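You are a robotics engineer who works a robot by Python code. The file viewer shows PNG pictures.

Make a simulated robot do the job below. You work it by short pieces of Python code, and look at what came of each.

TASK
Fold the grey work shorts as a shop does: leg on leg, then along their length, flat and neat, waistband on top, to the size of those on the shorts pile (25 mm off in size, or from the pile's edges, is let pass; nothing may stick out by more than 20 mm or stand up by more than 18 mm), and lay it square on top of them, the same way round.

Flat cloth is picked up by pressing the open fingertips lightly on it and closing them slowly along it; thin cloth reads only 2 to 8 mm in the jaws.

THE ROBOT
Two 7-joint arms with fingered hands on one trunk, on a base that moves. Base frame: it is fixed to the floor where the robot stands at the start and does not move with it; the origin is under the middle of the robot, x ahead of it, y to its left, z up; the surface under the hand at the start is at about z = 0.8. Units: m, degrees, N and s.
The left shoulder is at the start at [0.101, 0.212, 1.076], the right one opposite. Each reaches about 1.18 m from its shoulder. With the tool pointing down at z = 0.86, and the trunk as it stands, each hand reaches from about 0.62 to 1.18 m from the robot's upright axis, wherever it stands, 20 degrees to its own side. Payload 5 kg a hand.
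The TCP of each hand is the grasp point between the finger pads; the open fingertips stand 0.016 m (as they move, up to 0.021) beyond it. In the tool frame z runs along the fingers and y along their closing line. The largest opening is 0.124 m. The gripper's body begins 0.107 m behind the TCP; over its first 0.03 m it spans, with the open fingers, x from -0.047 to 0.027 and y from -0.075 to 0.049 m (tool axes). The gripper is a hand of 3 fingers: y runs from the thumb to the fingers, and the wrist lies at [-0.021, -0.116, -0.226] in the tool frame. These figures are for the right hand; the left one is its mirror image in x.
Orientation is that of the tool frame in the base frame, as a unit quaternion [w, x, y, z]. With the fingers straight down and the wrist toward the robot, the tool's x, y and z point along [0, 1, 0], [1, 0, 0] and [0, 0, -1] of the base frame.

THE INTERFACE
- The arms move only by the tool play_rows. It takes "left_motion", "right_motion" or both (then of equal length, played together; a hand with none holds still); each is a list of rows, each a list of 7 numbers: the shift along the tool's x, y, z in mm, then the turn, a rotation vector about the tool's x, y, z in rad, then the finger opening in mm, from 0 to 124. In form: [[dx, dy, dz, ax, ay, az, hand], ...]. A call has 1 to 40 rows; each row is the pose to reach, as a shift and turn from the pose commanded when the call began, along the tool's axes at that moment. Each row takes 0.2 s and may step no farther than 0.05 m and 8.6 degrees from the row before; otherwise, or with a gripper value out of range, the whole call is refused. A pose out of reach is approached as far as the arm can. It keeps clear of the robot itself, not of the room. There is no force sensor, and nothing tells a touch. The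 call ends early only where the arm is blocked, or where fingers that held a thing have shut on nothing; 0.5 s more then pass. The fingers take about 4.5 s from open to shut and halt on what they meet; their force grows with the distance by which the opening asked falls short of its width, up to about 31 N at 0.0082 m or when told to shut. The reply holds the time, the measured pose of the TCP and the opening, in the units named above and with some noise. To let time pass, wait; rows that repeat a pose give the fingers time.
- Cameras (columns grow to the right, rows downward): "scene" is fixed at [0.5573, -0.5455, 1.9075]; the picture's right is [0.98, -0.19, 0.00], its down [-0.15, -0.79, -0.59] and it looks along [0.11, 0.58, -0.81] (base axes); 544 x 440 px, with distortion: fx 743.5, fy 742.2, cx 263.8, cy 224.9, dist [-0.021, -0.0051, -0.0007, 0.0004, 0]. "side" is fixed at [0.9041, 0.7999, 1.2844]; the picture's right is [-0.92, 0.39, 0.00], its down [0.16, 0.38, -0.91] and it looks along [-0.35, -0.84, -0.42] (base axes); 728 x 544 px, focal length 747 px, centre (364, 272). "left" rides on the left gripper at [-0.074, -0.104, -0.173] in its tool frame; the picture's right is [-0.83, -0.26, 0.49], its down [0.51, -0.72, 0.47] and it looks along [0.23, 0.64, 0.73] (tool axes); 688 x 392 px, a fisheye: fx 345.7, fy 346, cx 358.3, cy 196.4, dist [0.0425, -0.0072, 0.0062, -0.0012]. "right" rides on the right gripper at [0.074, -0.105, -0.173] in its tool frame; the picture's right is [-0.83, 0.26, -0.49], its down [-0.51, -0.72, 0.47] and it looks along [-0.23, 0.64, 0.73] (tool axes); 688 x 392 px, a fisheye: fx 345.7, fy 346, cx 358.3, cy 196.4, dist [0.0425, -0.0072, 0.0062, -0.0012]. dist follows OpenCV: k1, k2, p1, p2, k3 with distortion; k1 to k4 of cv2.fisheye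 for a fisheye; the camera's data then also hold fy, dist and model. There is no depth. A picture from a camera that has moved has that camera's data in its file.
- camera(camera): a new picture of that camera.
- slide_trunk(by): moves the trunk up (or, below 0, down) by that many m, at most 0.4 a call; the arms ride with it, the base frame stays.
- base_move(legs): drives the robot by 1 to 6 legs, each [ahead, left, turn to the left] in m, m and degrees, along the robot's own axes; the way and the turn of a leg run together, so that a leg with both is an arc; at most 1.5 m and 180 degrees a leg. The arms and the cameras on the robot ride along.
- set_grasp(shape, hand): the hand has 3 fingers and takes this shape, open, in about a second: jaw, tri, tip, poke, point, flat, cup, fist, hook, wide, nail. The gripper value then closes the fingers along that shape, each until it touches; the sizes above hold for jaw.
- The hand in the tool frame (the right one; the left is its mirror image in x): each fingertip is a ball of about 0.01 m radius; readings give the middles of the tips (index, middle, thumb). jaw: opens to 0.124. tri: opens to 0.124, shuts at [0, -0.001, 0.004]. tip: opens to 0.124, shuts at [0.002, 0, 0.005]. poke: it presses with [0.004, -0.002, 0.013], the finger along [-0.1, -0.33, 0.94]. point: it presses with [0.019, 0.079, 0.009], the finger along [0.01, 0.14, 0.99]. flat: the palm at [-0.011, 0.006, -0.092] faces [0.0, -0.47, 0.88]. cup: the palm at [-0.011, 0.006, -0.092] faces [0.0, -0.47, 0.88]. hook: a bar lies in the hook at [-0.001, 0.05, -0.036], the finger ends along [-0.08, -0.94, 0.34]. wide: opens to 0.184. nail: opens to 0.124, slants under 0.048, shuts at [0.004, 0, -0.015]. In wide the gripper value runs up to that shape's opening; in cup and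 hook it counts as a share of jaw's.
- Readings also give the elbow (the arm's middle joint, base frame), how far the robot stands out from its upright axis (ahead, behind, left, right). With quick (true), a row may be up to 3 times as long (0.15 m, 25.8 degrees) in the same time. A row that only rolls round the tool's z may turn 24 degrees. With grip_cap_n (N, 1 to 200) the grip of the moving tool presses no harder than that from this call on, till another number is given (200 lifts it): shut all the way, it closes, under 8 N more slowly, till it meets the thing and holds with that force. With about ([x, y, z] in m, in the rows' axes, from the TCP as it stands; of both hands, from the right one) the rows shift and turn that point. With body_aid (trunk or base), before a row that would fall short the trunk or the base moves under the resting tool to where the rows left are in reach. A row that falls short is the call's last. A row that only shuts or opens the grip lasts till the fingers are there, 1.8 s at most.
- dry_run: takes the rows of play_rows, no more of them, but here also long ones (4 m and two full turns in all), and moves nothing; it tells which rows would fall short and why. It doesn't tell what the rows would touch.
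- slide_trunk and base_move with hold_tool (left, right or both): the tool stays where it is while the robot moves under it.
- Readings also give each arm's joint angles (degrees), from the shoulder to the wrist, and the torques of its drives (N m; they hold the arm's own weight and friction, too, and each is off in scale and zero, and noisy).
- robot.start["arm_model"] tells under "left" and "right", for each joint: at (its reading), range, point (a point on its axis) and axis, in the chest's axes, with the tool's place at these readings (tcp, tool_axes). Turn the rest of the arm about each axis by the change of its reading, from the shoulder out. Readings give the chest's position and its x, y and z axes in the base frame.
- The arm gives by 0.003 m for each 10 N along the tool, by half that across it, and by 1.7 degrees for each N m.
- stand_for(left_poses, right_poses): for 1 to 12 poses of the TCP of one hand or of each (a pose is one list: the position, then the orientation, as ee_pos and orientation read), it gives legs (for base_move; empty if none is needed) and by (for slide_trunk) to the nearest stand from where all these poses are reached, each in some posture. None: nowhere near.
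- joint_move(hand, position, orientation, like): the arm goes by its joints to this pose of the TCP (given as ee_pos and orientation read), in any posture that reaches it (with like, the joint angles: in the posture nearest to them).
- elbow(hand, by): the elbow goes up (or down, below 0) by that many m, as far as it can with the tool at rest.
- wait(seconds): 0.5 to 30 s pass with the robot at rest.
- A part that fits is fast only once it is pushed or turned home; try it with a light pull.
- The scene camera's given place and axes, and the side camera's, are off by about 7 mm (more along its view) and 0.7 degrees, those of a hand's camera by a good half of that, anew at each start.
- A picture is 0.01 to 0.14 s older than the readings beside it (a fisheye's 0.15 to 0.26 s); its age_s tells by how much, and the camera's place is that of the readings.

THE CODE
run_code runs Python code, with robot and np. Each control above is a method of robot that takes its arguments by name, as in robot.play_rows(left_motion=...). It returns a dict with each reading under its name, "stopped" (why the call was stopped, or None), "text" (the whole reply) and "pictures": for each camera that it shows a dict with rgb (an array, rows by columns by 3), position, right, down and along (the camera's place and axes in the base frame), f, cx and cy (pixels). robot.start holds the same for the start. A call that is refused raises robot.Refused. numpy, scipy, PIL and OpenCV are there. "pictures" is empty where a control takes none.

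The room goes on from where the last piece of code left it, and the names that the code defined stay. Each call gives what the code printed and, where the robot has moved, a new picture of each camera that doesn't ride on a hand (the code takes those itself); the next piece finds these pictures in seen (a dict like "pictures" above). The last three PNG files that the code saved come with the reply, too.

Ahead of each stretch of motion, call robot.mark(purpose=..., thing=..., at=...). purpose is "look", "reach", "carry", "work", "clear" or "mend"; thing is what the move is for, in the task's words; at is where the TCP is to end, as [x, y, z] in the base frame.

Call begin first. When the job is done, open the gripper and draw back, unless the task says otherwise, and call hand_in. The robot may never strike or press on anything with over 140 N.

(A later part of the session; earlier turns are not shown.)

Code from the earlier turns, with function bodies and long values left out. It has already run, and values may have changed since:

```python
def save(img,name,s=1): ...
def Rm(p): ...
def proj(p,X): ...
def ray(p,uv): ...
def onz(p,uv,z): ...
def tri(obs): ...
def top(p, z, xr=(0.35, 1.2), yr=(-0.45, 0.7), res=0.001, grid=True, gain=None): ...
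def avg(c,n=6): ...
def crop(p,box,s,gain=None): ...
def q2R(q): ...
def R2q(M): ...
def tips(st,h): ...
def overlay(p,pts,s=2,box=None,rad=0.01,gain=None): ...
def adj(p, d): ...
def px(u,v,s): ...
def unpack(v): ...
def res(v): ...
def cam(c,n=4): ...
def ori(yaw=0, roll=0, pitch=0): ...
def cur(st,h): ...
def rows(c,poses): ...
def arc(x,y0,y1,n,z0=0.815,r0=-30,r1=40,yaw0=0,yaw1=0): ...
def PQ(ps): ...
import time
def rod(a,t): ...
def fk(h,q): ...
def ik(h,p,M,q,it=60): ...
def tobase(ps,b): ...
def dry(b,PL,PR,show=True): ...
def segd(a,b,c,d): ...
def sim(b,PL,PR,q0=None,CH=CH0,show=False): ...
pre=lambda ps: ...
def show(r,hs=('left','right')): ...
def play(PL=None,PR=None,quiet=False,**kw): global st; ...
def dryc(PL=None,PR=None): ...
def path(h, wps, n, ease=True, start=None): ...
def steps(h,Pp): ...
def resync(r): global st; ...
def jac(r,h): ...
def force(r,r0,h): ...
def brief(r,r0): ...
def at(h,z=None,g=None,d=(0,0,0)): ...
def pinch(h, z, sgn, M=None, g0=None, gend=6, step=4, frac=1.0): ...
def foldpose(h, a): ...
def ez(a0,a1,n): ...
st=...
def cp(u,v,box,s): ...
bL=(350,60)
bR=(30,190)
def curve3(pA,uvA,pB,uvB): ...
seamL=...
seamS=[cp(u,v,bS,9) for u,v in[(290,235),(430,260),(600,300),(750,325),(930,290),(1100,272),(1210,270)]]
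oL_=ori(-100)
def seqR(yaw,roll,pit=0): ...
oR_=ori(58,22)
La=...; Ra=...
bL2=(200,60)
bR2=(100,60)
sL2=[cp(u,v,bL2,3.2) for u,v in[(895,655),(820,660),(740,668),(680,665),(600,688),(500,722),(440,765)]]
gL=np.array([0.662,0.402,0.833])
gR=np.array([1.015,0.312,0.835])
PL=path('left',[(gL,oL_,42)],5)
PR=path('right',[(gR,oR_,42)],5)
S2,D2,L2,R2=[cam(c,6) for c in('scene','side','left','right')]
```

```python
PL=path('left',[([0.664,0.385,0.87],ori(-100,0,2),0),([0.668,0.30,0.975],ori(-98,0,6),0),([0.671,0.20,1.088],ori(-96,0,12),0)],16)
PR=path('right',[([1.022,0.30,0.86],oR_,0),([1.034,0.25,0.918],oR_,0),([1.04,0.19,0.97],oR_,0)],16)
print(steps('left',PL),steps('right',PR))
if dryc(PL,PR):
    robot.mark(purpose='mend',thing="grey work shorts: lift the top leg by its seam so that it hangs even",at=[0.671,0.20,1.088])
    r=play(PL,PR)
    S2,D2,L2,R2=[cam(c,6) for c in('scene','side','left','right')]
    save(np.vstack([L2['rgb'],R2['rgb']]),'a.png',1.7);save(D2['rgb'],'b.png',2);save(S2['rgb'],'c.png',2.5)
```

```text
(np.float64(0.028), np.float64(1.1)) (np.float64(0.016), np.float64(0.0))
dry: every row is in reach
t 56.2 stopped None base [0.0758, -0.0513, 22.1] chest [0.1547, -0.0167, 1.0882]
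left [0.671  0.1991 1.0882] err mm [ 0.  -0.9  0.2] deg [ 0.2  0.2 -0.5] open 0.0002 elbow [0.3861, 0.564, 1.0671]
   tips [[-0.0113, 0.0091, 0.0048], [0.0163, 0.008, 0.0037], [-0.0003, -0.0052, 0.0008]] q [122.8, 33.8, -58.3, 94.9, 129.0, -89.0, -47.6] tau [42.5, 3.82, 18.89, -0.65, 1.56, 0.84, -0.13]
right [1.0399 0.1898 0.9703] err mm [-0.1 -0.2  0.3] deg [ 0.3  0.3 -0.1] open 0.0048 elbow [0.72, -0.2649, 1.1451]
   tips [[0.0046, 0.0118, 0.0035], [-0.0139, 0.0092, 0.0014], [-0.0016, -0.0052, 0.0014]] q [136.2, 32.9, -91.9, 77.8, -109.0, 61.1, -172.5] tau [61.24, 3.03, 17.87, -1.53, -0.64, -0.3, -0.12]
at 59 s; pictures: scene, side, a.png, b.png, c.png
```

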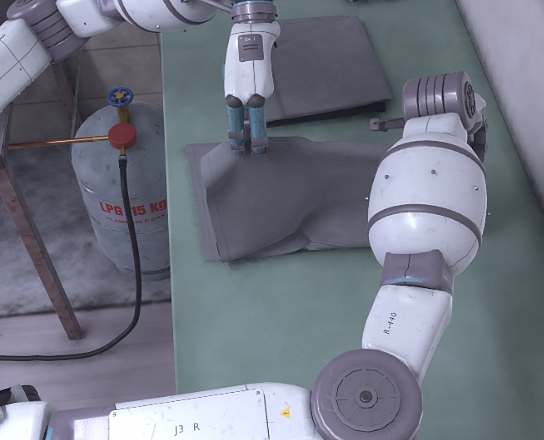

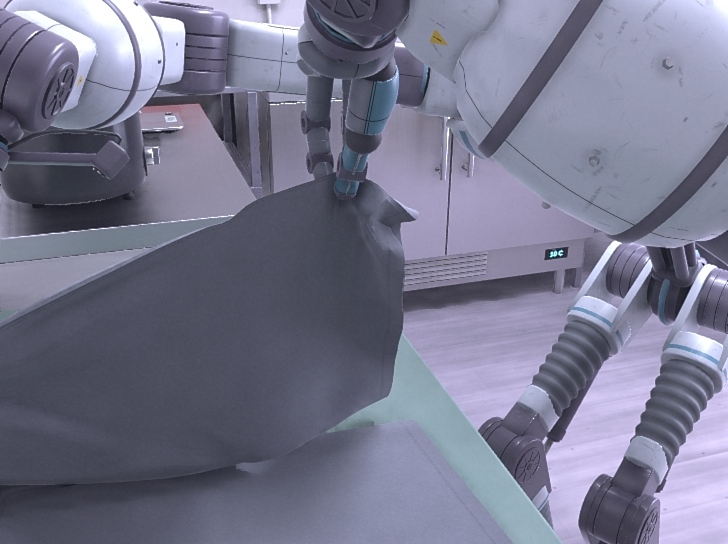

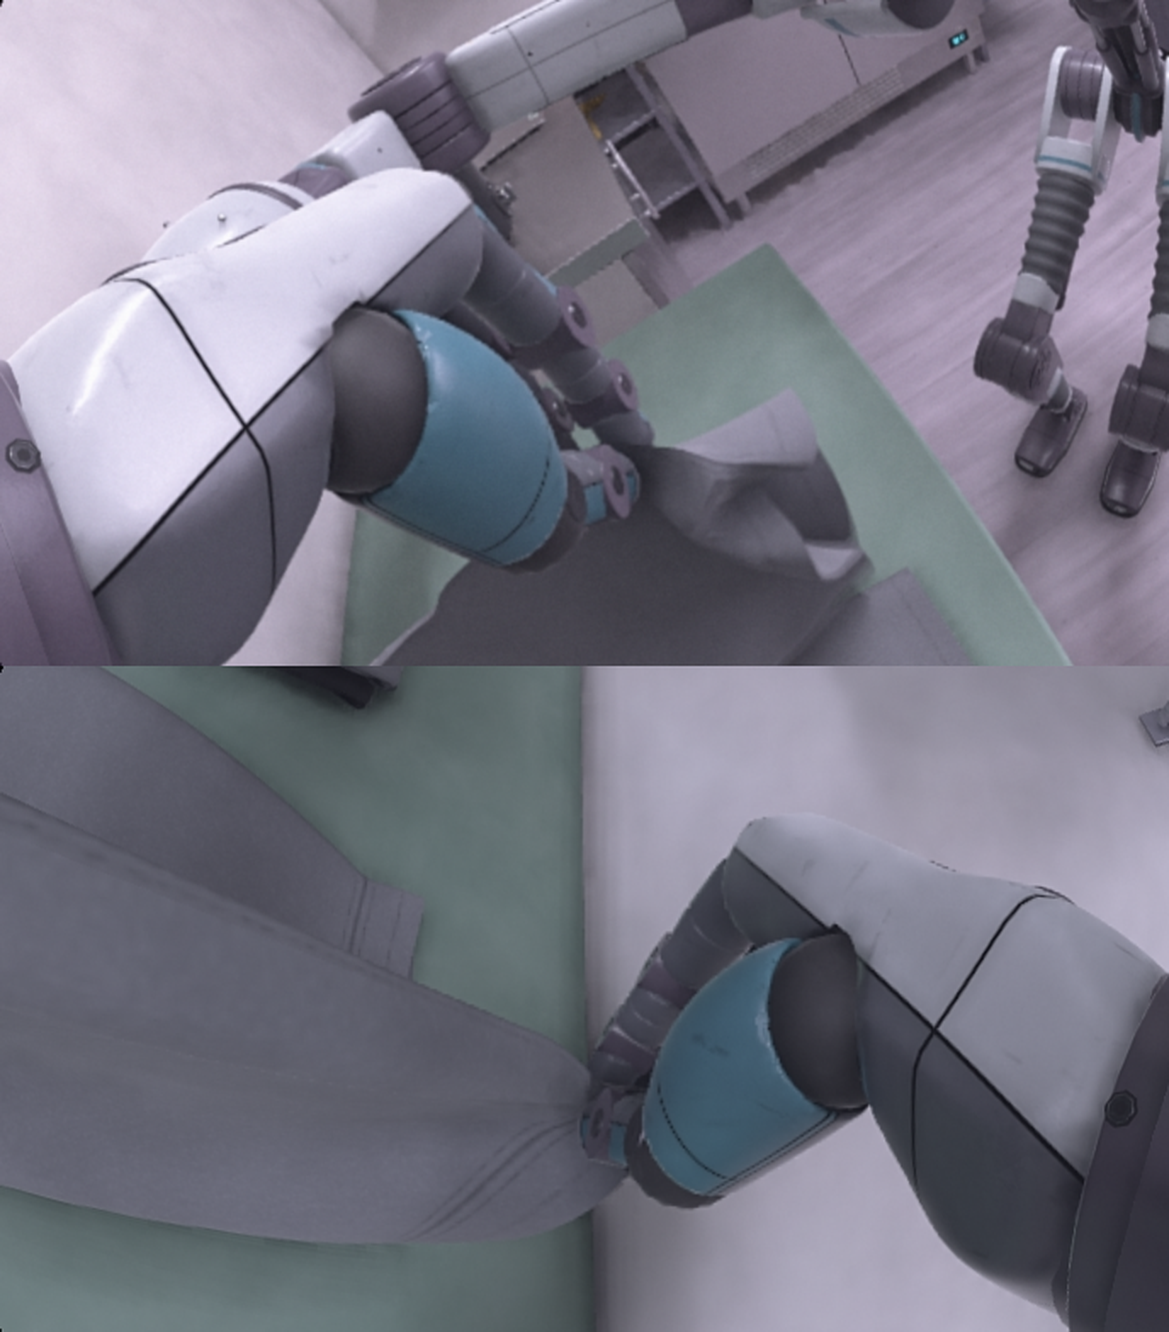

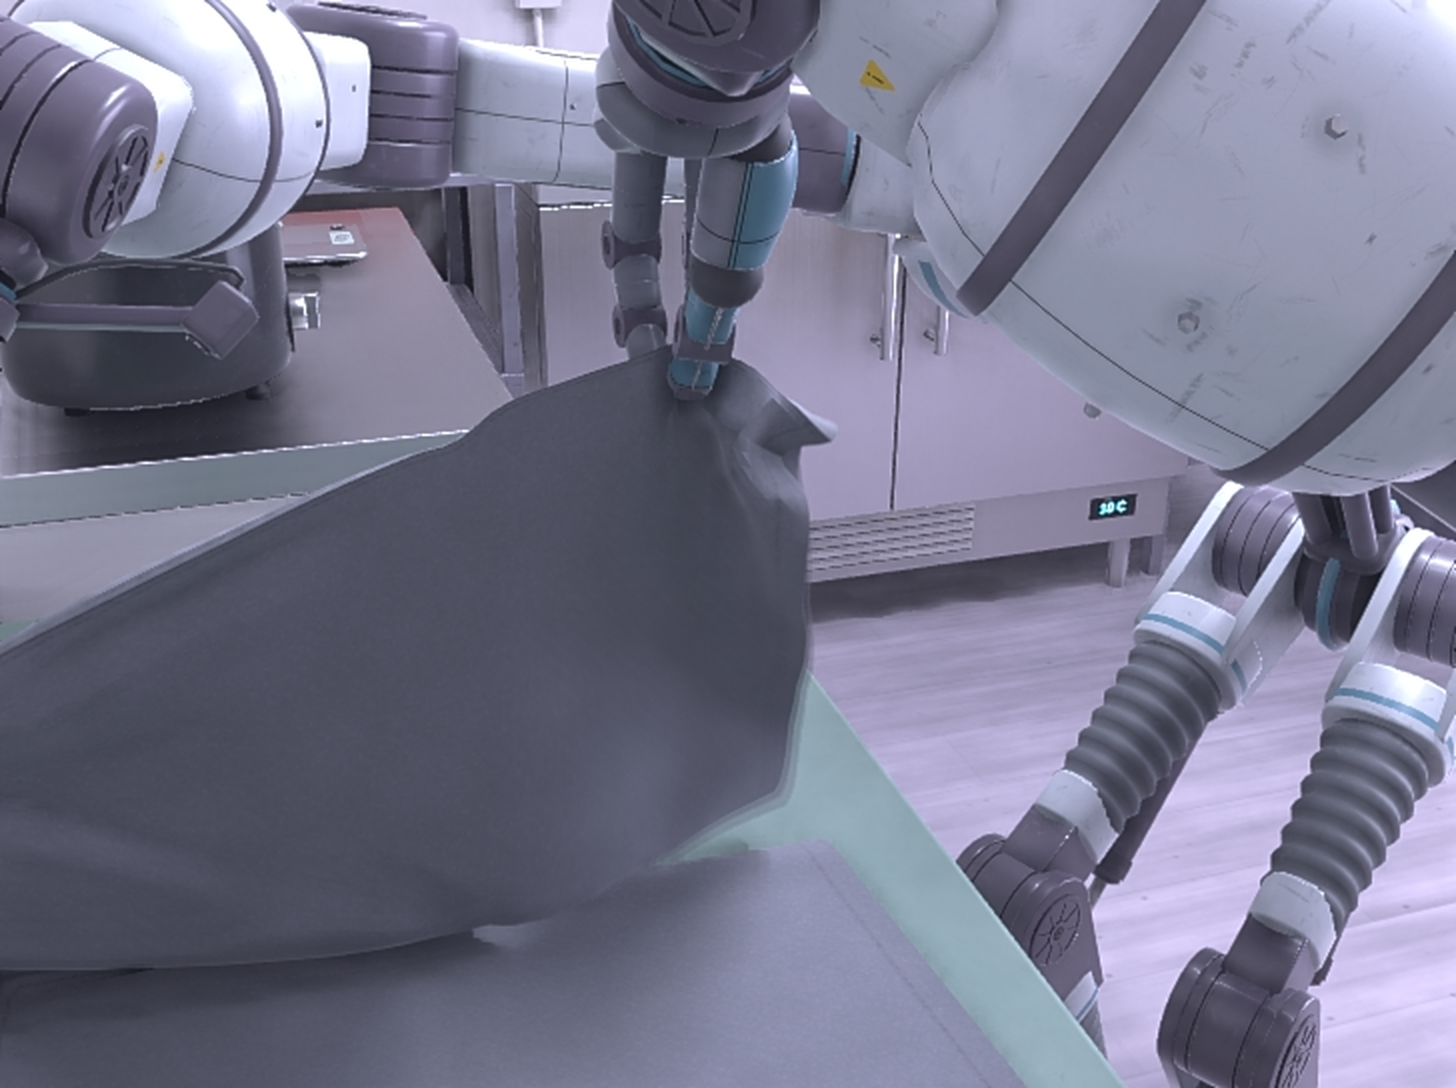

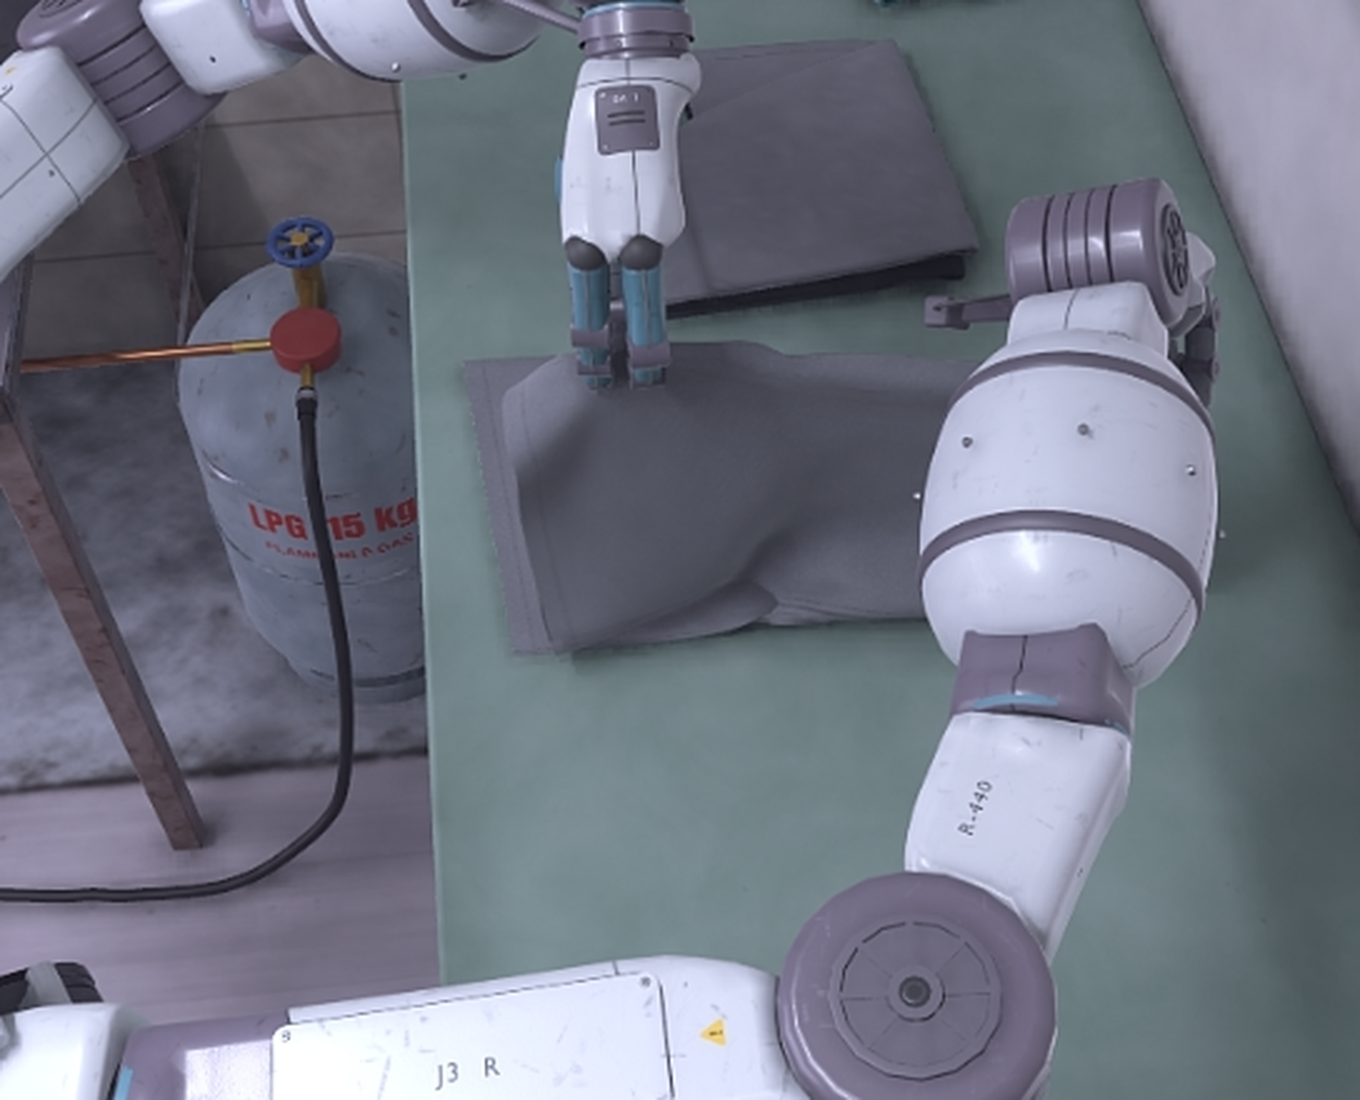

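```python
S2,D2,L2,R2=[cam(c,6) for c in('scene','side','left','right')]
save(crop(S2,(175,125,375,275),6,(50,2.3)),'a.png');save(crop(D2,(130,150,450,490),3.5,(40,2.2)),'b.png');save(crop(L2,(330,190,580,392),5,(30,2.2)),'c.png')
r=robot.camera(camera='left');print(r.keys());print(r['text'])
```

```text
dict_keys(['stopped', 'text', 'taken', 'pictures'])
taken
at 59 s; pictures: a.png, b.png, c.png
```

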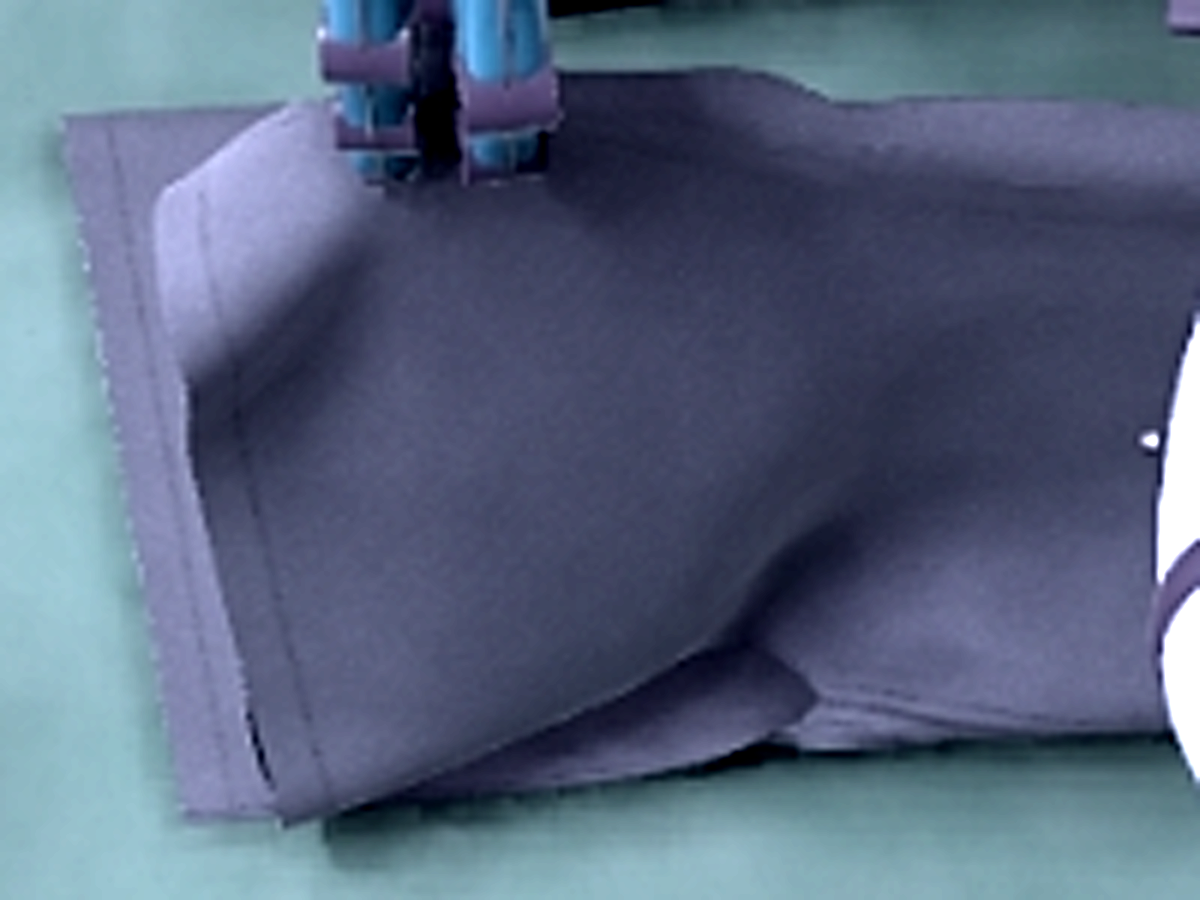

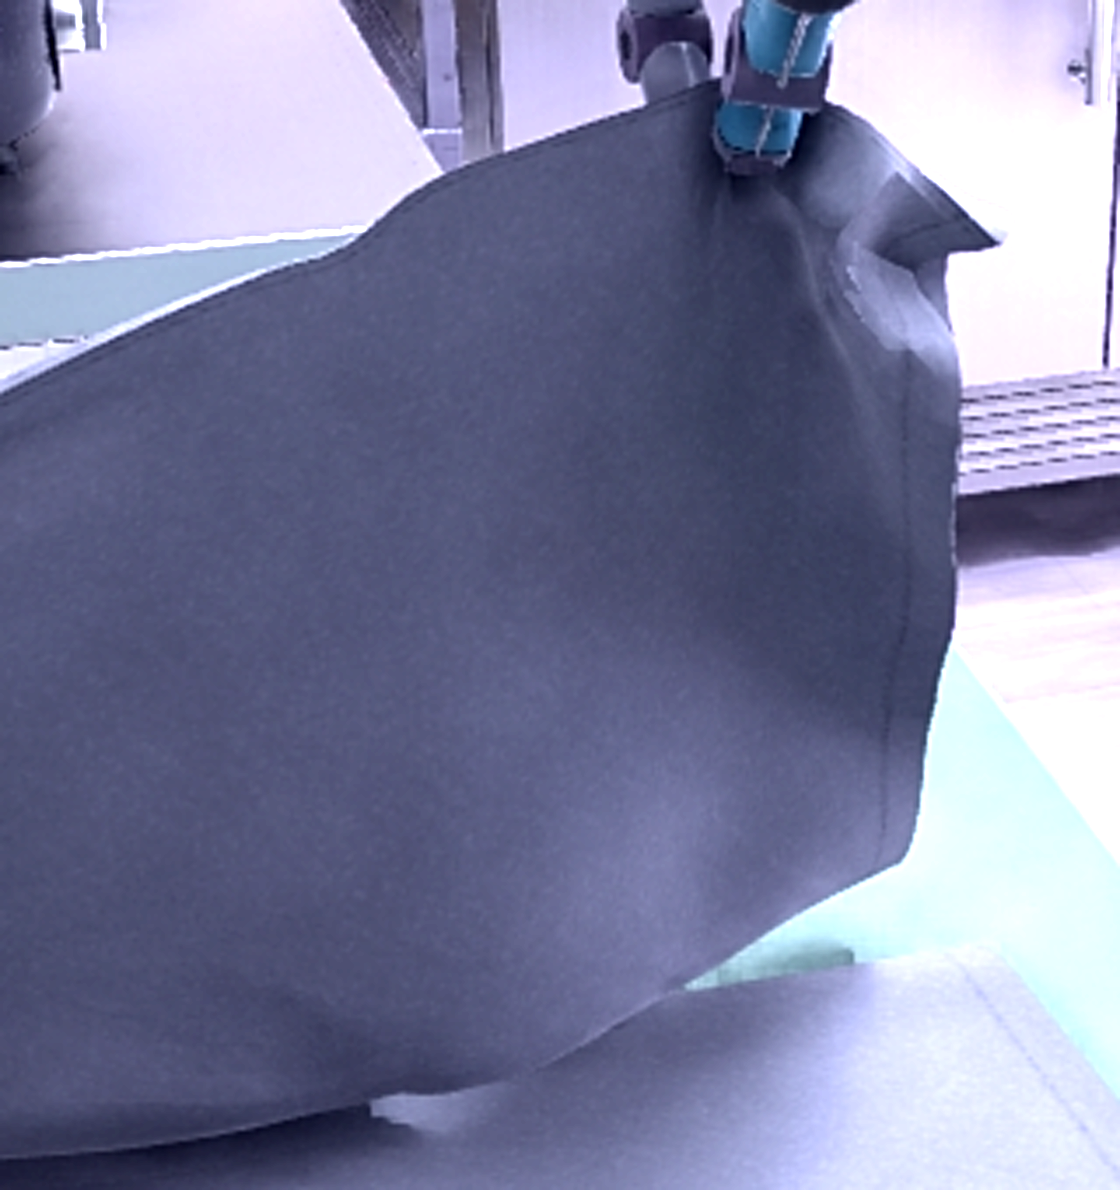

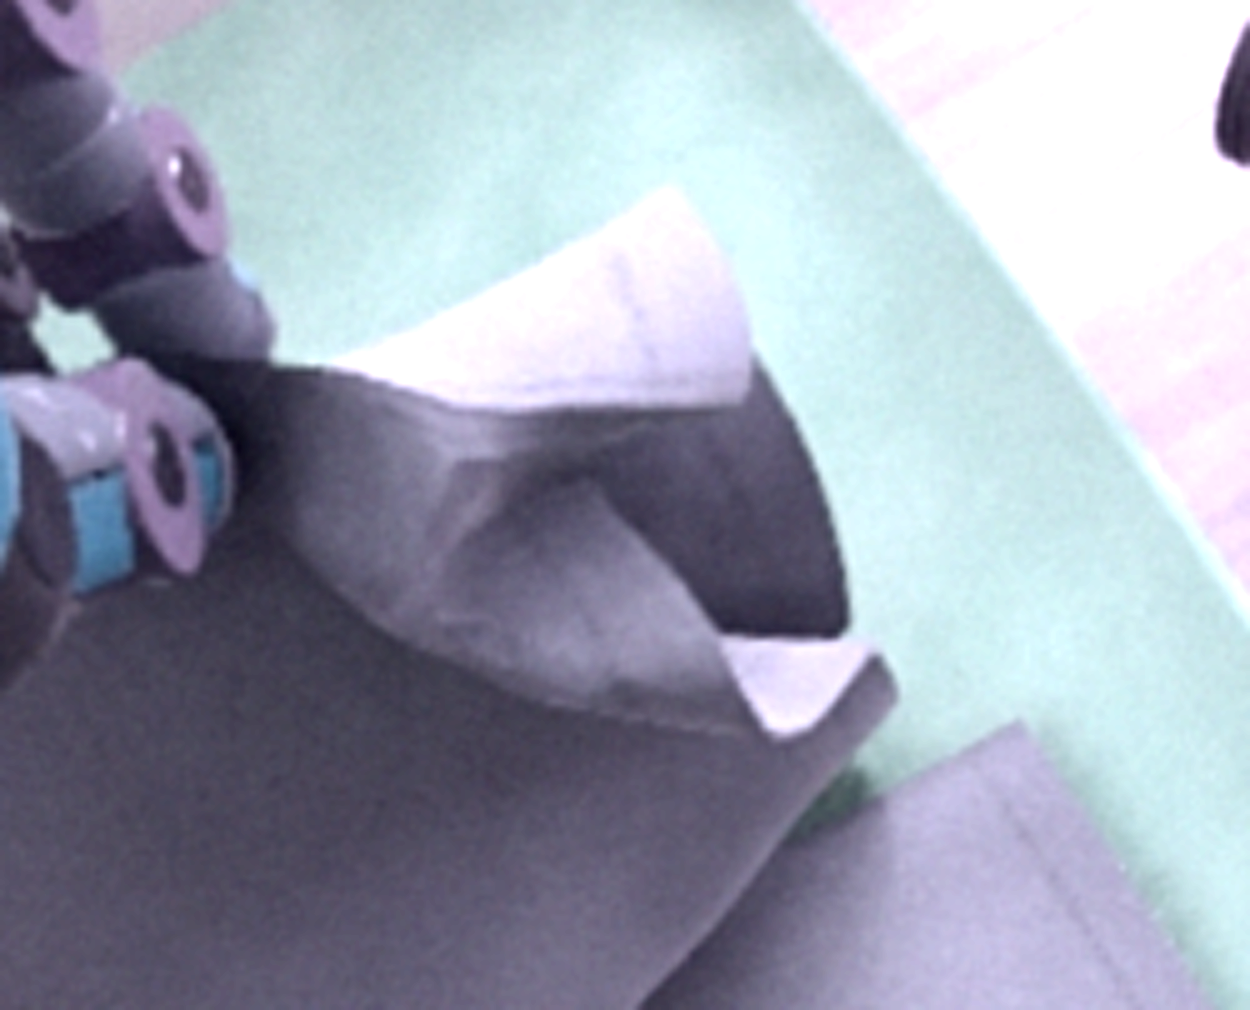

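```python
a=tri([(S2,cp(283,826,(175,125),6)),(D2,cp(905,862,(130,150),3.5))]);print('inner corner',a)
b=tri([(S2,cp(760,72,(175,125),6)),(D2,cp(430,180,(130,150),3.5))]);print('notch convex',b)
c=tri([(S2,cp(835,102,(175,125),6)),(D2,cp(345,250,(130,150),3.5))]);print('notch concave',c)
e=tri([(S2,cp(165,195,(175,125),6)),(D2,cp(998,243,(130,150),3.5)),(L2,cp(750,400,(330,190),5))]);print('outer corner',e)
tl=tips(st,'left');tr=tips(st,'right');print(tl.round(3),tr.round(3))
pl=(tl[0]+tl[1]+2*tl[2])/4;pr=(tr[0]+tr[2])/2
print('grip-notch',np.linalg.norm(pl-c[0]),'grip-outer',np.linalg.norm(pl-e[0]),'grip-inner',np.linalg.norm(pl-a[0]),'grip-grip',np.linalg.norm(pl-pr))
print('base',onz(S2,[cp(63,117,(175,125),6),cp(183,818,(175,125),6)],0.803),onz(R2,[px(423,903-392*1.7,1.7),px(367,877-392*1.7,1.7)],0.808))
save(crop(R2,(180,100,420,360),4.5,(40,2.5)),'a.png')
```

```text
inner corner (array([0.61272612, 0.1683147 , 0.82515826]), [array([-1.9, -0.3]), array([-3. ,  0.5])])
notch convex (array([0.7549754 , 0.20130931, 1.07958674]), [array([-0.3,  0. ]), array([-0.6,  0. ])])
notch concave (array([0.7759685 , 0.20095917, 1.06441364]), [array([0.3, 0. ]), array([0.5, 0. ])])
outer corner (array([0.60646229, 0.21805015, 1.04707692]), [array([ 1.3, -0.2]), array([2.1, 1. ]), array([-0.6, -2.1])])
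[[0.659 0.191 1.085]
 [0.686 0.189 1.086]
 [0.671 0.204 1.086]] [[1.044 0.201 0.965]
 [1.056 0.19  0.974]
 [1.039 0.184 0.97 ]]
grip-notch 0.1064362024746934 grip-outer 0.07902391284500522 grip-inner 0.2690386344507456 grip-grip 0.387988783557997
base [[0.58924555 0.47471651 0.803     ]
 [0.58838064 0.18991349 0.803     ]] [[1.06661232 0.34571349 0.808     ]
 [1.02424104 0.35156355 0.808     ]]
at 59 s; pictures: a.png
```

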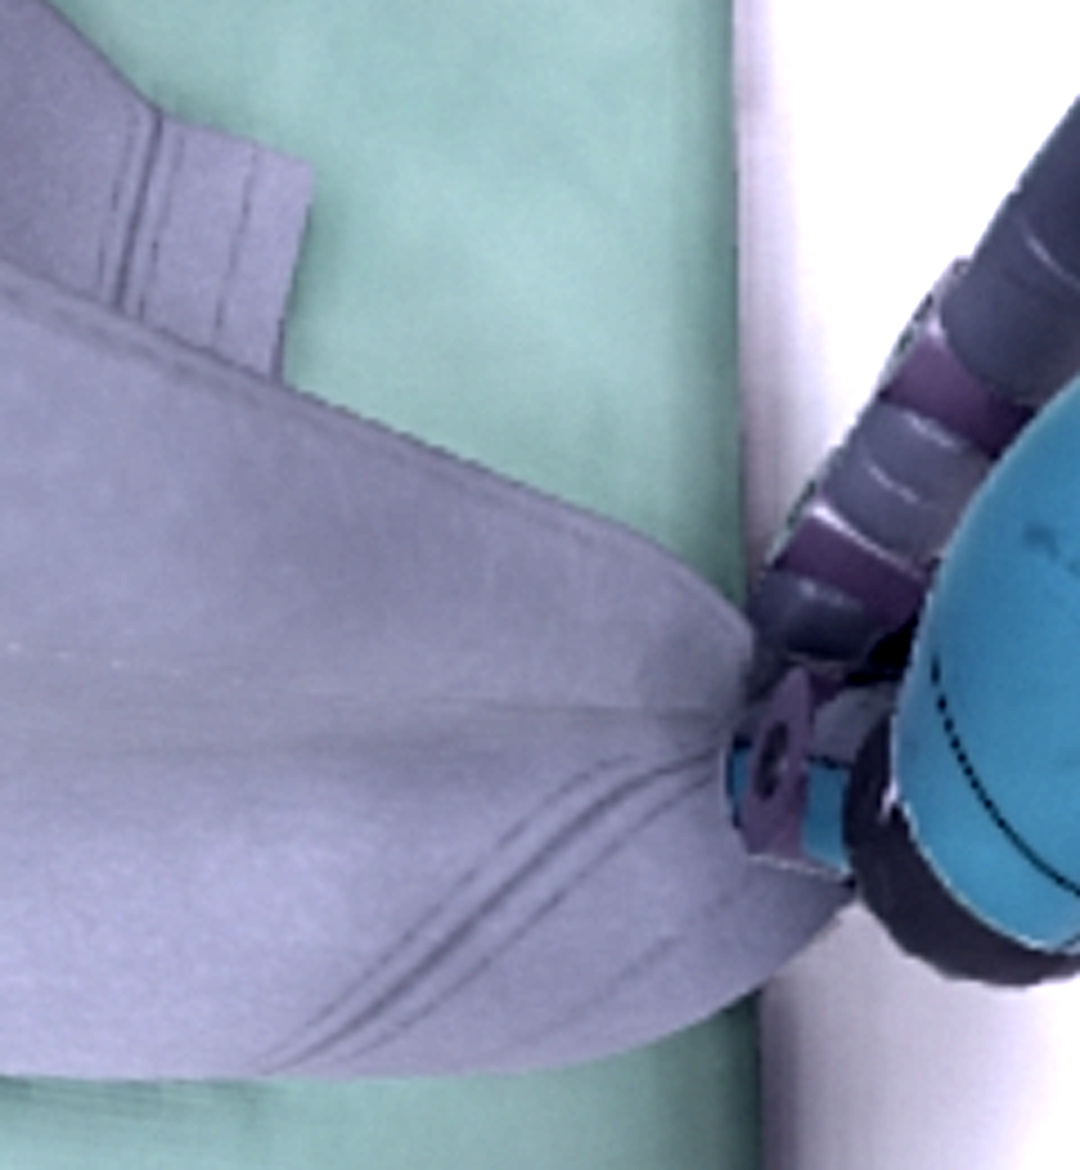

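```python
PL=path('left',[([0.667,0.186,1.102],ori(-94,0,12),0)],4)
PR=path('right',[([1.028,0.182,0.975],oR_,0)],4)
PL+=path('left',[([0.667,0.196,1.068],ori(-94,0,14),0),([0.668,0.26,1.01],ori(-94,0,20),0),([0.669,0.345,0.925],ori(-94,0,28),0),([0.670,0.42,0.852],ori(-94,0,34),0)],20,start=PL[-1])
PR+=path('right',[([1.027,0.195,0.96],oR_,0),([1.027,0.24,0.925],oR_,0),([1.027,0.285,0.882],ori(58,22,-3),0),([1.027,0.318,0.848],ori(58,22,-6),0)],20,start=PR[-1])
print(steps('left',PL),steps('right',PR))
if dryc(PL,PR):
    robot.mark(purpose='mend',thing="grey work shorts: lay the top leg flat on the lower leg",at=[0.67,0.45,0.826])
    r=play(PL,PR)
    time.sleep(0.5)
    S2,D2,L2,R2=[cam(c,5) for c in('scene','side','left','right')]
    save(np.hstack([top(p,0.806,xr=(0.5,1.15),yr=(0.1,0.55),res=0.0007,gain=(20,1.7)) for p in(L2,S2)]),'a.png')
    save(np.vstack([L2['rgb'],R2['rgb']]),'b.png',1.7);save(S2['rgb'],'c.png',2.5)
```

```text
(np.float64(0.023), np.float64(1.5)) (np.float64(0.012), np.float64(0.7))
dry: every row is in reach
t 64.3 stopped None base [0.0759, -0.0513, 22.1] chest [0.1551, -0.016, 1.087]
left [0.6703 0.4199 0.8521] err mm [ 0.3 -0.1  0.1] deg [ 0.2 -0.   0. ] open 0.0002 elbow [0.2679, 0.6039, 0.9219]
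   tips [[-0.0113, 0.0091, 0.0048], [0.0163, 0.008, 0.0037], [-0.0003, -0.0052, 0.0008]] q [97.7, 45.7, -53.2, 75.6, 138.3, -96.9, -83.0] tau [40.99, 12.54, 17.65, 4.01, 1.79, -0.06, -0.16]
right [1.0276 0.3179 0.8483] err mm [ 0.6 -0.1  0.3] deg [-0.1 -0.2 -0.1] open 0.0048 elbow [0.72, -0.1181, 1.094]
   tips [[0.0046, 0.0118, 0.0035], [-0.0139, 0.0092, 0.0014], [-0.0016, -0.0052, 0.0014]] q [129.4, 15.5, -95.3, 61.6, -113.3, 60.6, -168.3] tau [66.68, 3.63, 15.44, -0.42, -0.56, -0.19, 0.08]
at 65 s; pictures: scene, side, a.png, b.png, c.png
```

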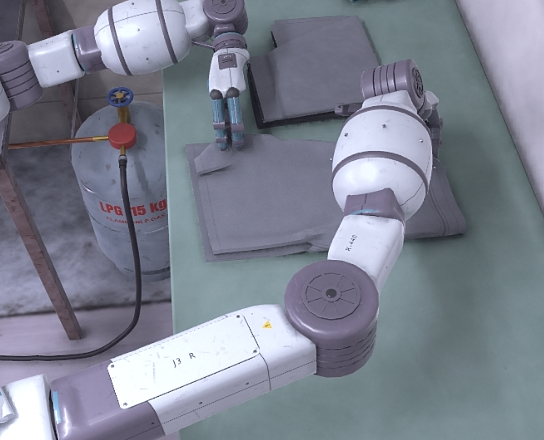

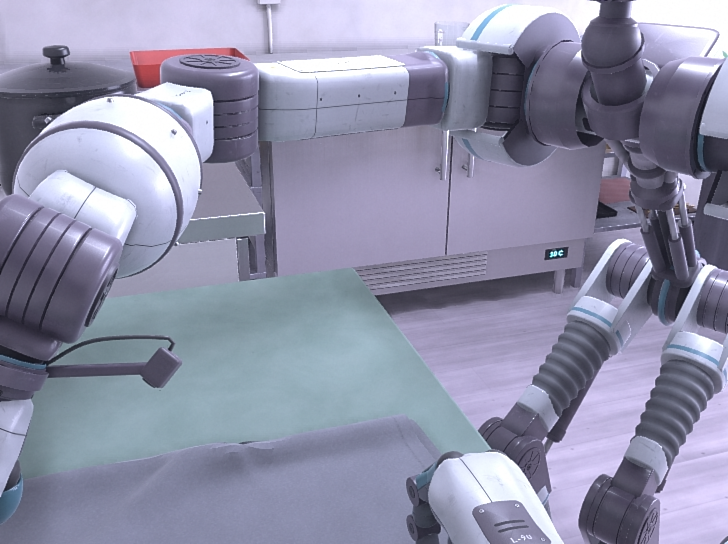

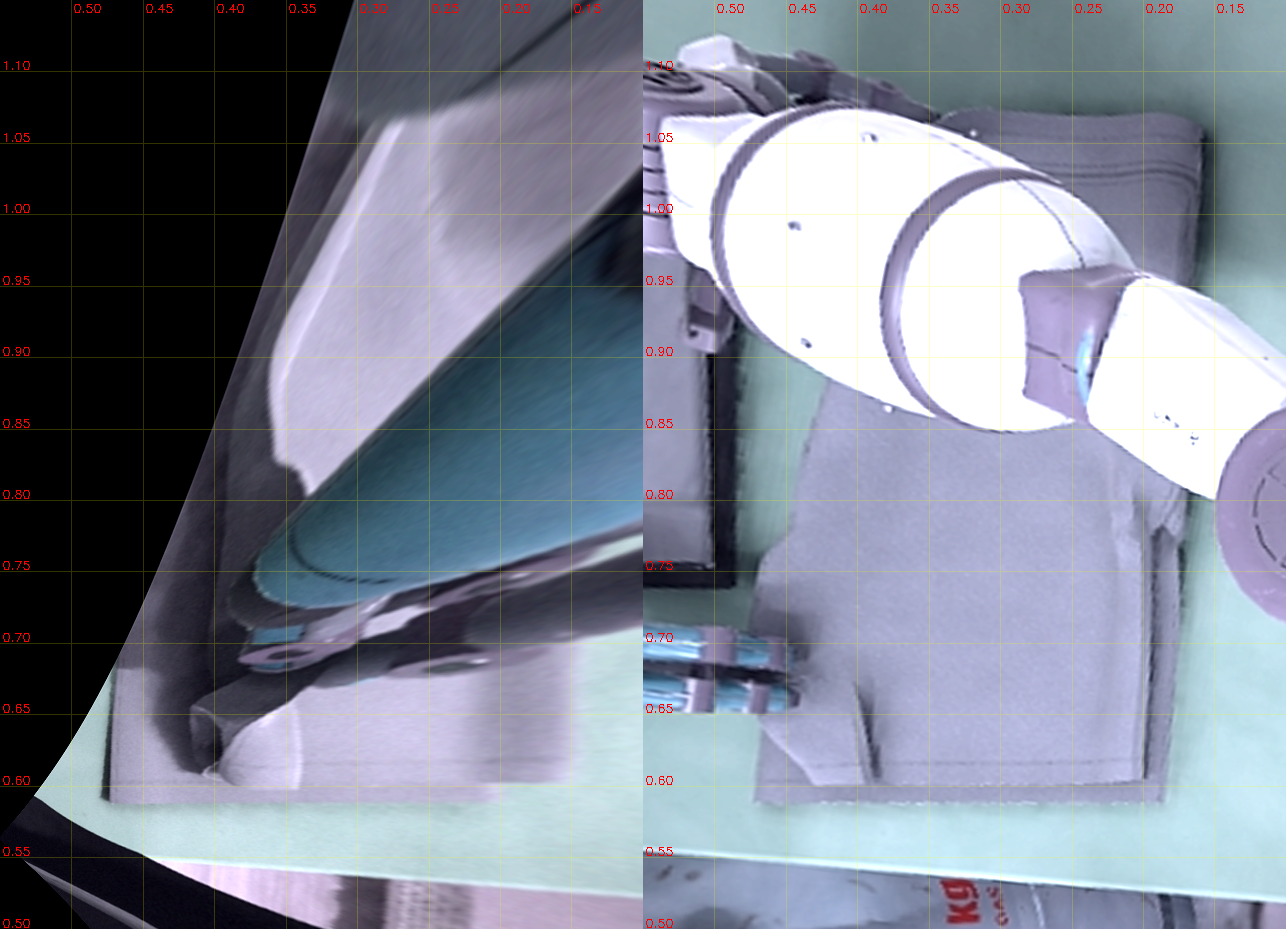

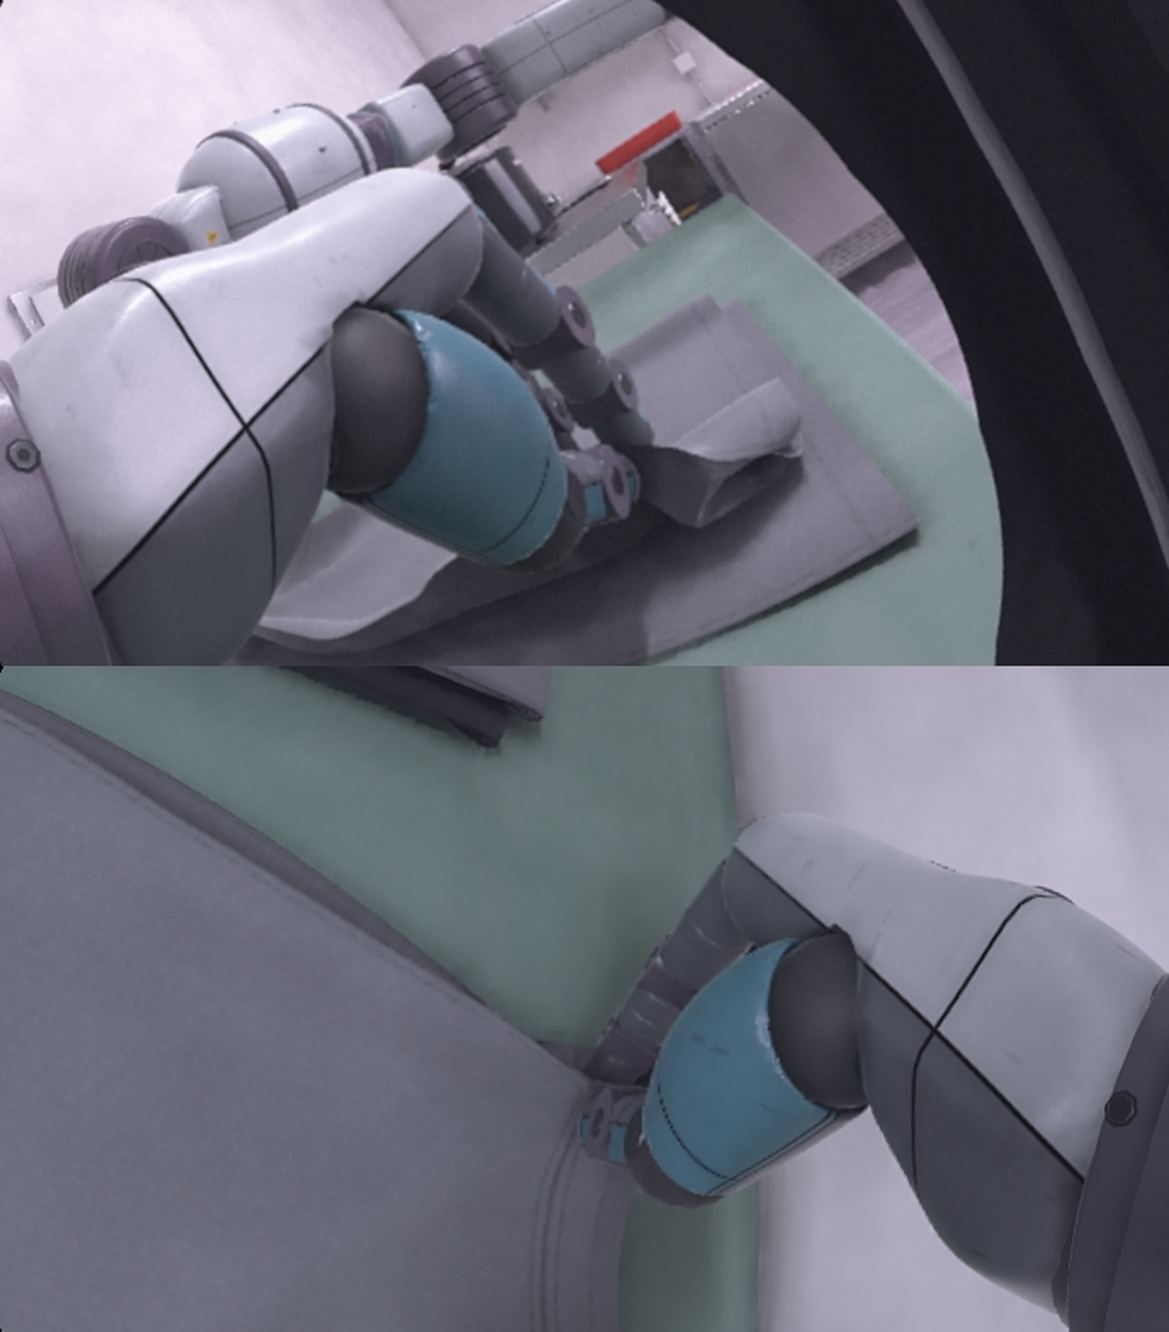

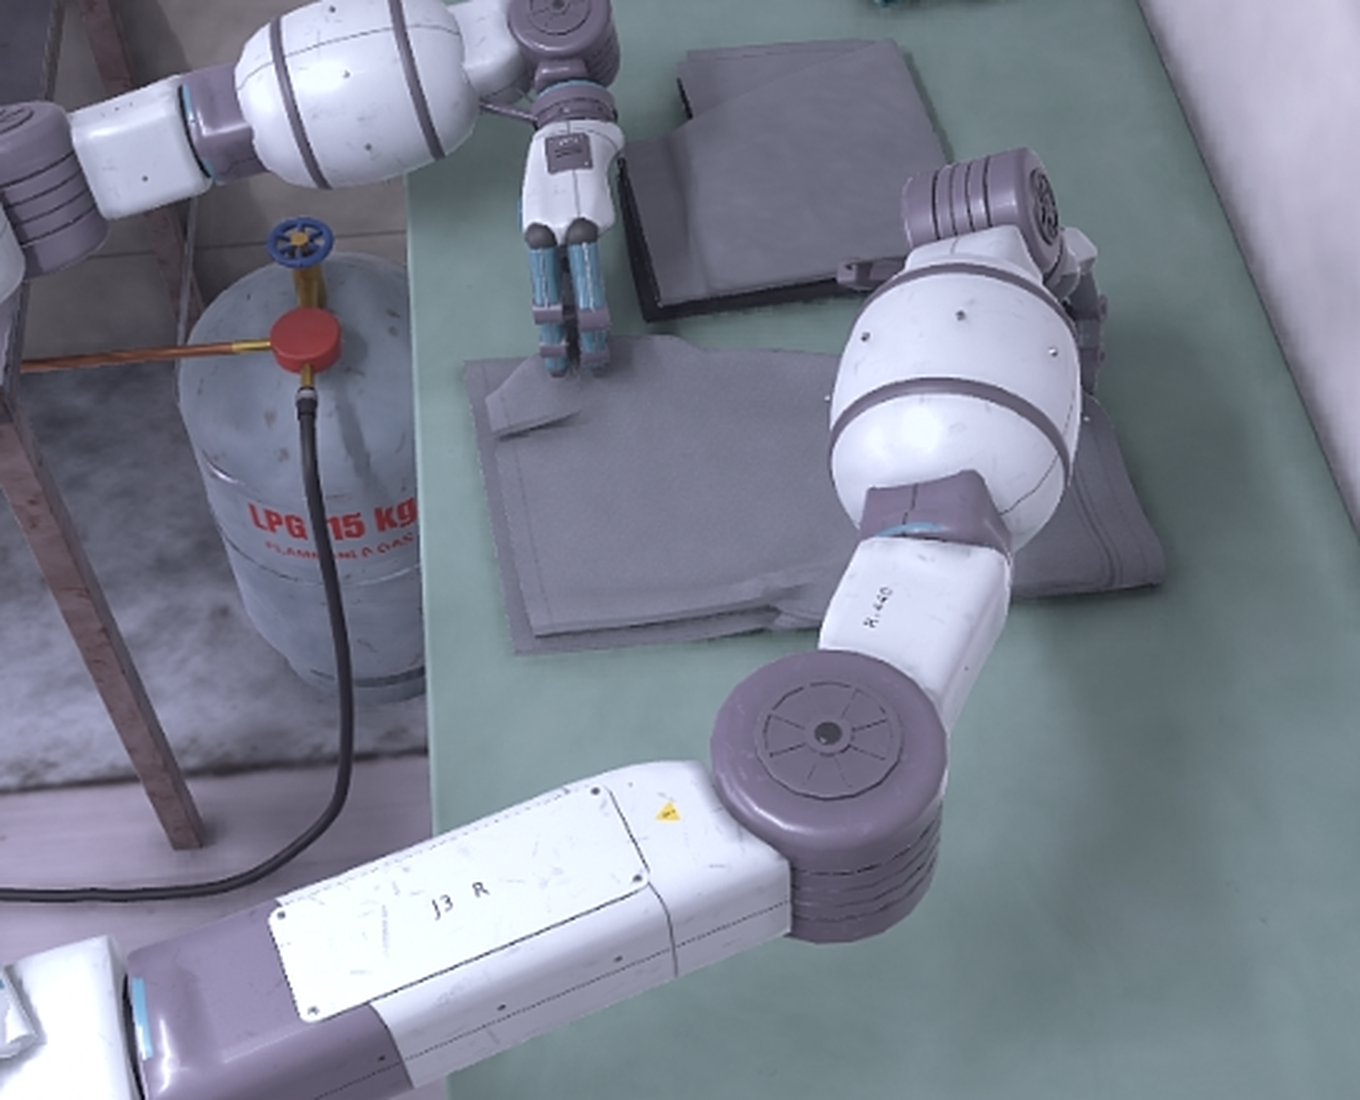

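```python
PL=path('left',[([0.660,0.442,0.828],ori(-94,0,32),0)],4)
PR=path('right',[([1.021,0.332,0.830],ori(58,22,-8),0)],4)
l,rr=PL[-1],PR[-1]
for g in (6,12,18,24):
    PL.append((l[0]+[0,g*0.0003,g*0.00025],l[1],g));PR.append((rr[0]+[0,g*0.0002,g*0.00015],rr[1],g))
PL+=path('left',[([0.658,0.478,0.848],ori(-94,0,24),36),([0.645,0.47,0.90],ori(-90,0,5),50)],8,start=PL[-1])
PR+=path('right',[([1.021,0.36,0.85],ori(54,20,-4),36),([1.0,0.33,0.92],ori(35,10,0),50)],8,start=PR[-1])
print(steps('left',PL),steps('right',PR))
if dryc(PL,PR):
    r=play(PL[:4],PR[:4],quiet=True)
    robot.mark(purpose='clear',thing="grey work shorts: let go of the seam",at=[0.645,0.47,0.90])
    r=play(PL[4:],PR[4:])
    time.sleep(0.5)
    S2,D2,L2,R2=[cam(c,6) for c in('scene','side','left','right')]
    save(np.vstack([L2['rgb'],R2['rgb']]),'b.png',1.7);save(S2['rgb'],'c.png',2.5)
    save(crop(L2,(300,130,560,392),4.5,(30,2.2)),'a.png')
```

```text
(np.float64(0.015), np.float64(4.5)) (np.float64(0.016), np.float64(4.3))
dry: every row is in reach
t 68.8 stopped None base [0.0758, -0.0513, 22.1] chest [0.1546, -0.0166, 1.0867]
left [0.645  0.4695 0.9007] err mm [ 0.  -0.5  0.7] deg [-0.  -0.1 -0.1] open 0.0485 elbow [0.2409, 0.634, 0.9929]
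   tips [[-0.0096, 0.034, 0.0044], [0.0159, 0.0343, 0.0052], [0.001, -0.0352, 0.0019]] q [108.4, 52.3, -57.5, 87.9, 119.5, -96.9, -72.4] tau [38.34, 9.2, 18.7, 1.55, 1.38, 0.11, -0.19]
right [0.9999 0.3297 0.9211] err mm [-0.1 -0.3  1.1] deg [ 0.1 -0.1  0.1] open 0.0488 elbow [0.7189, -0.1291, 1.1251]
   tips [[0.008, 0.0342, 0.0045], [-0.0162, 0.0346, 0.0054], [-0.0011, -0.0361, 0.0036]] q [133.0, 16.7, -92.0, 66.1, -114.7, 68.1, -141.7] tau [65.12, 3.26, 15.99, -0.22, -0.64, 0.11, -0.06]
at 69 s; pictures: scene, side, b.png, c.png, a.png
```

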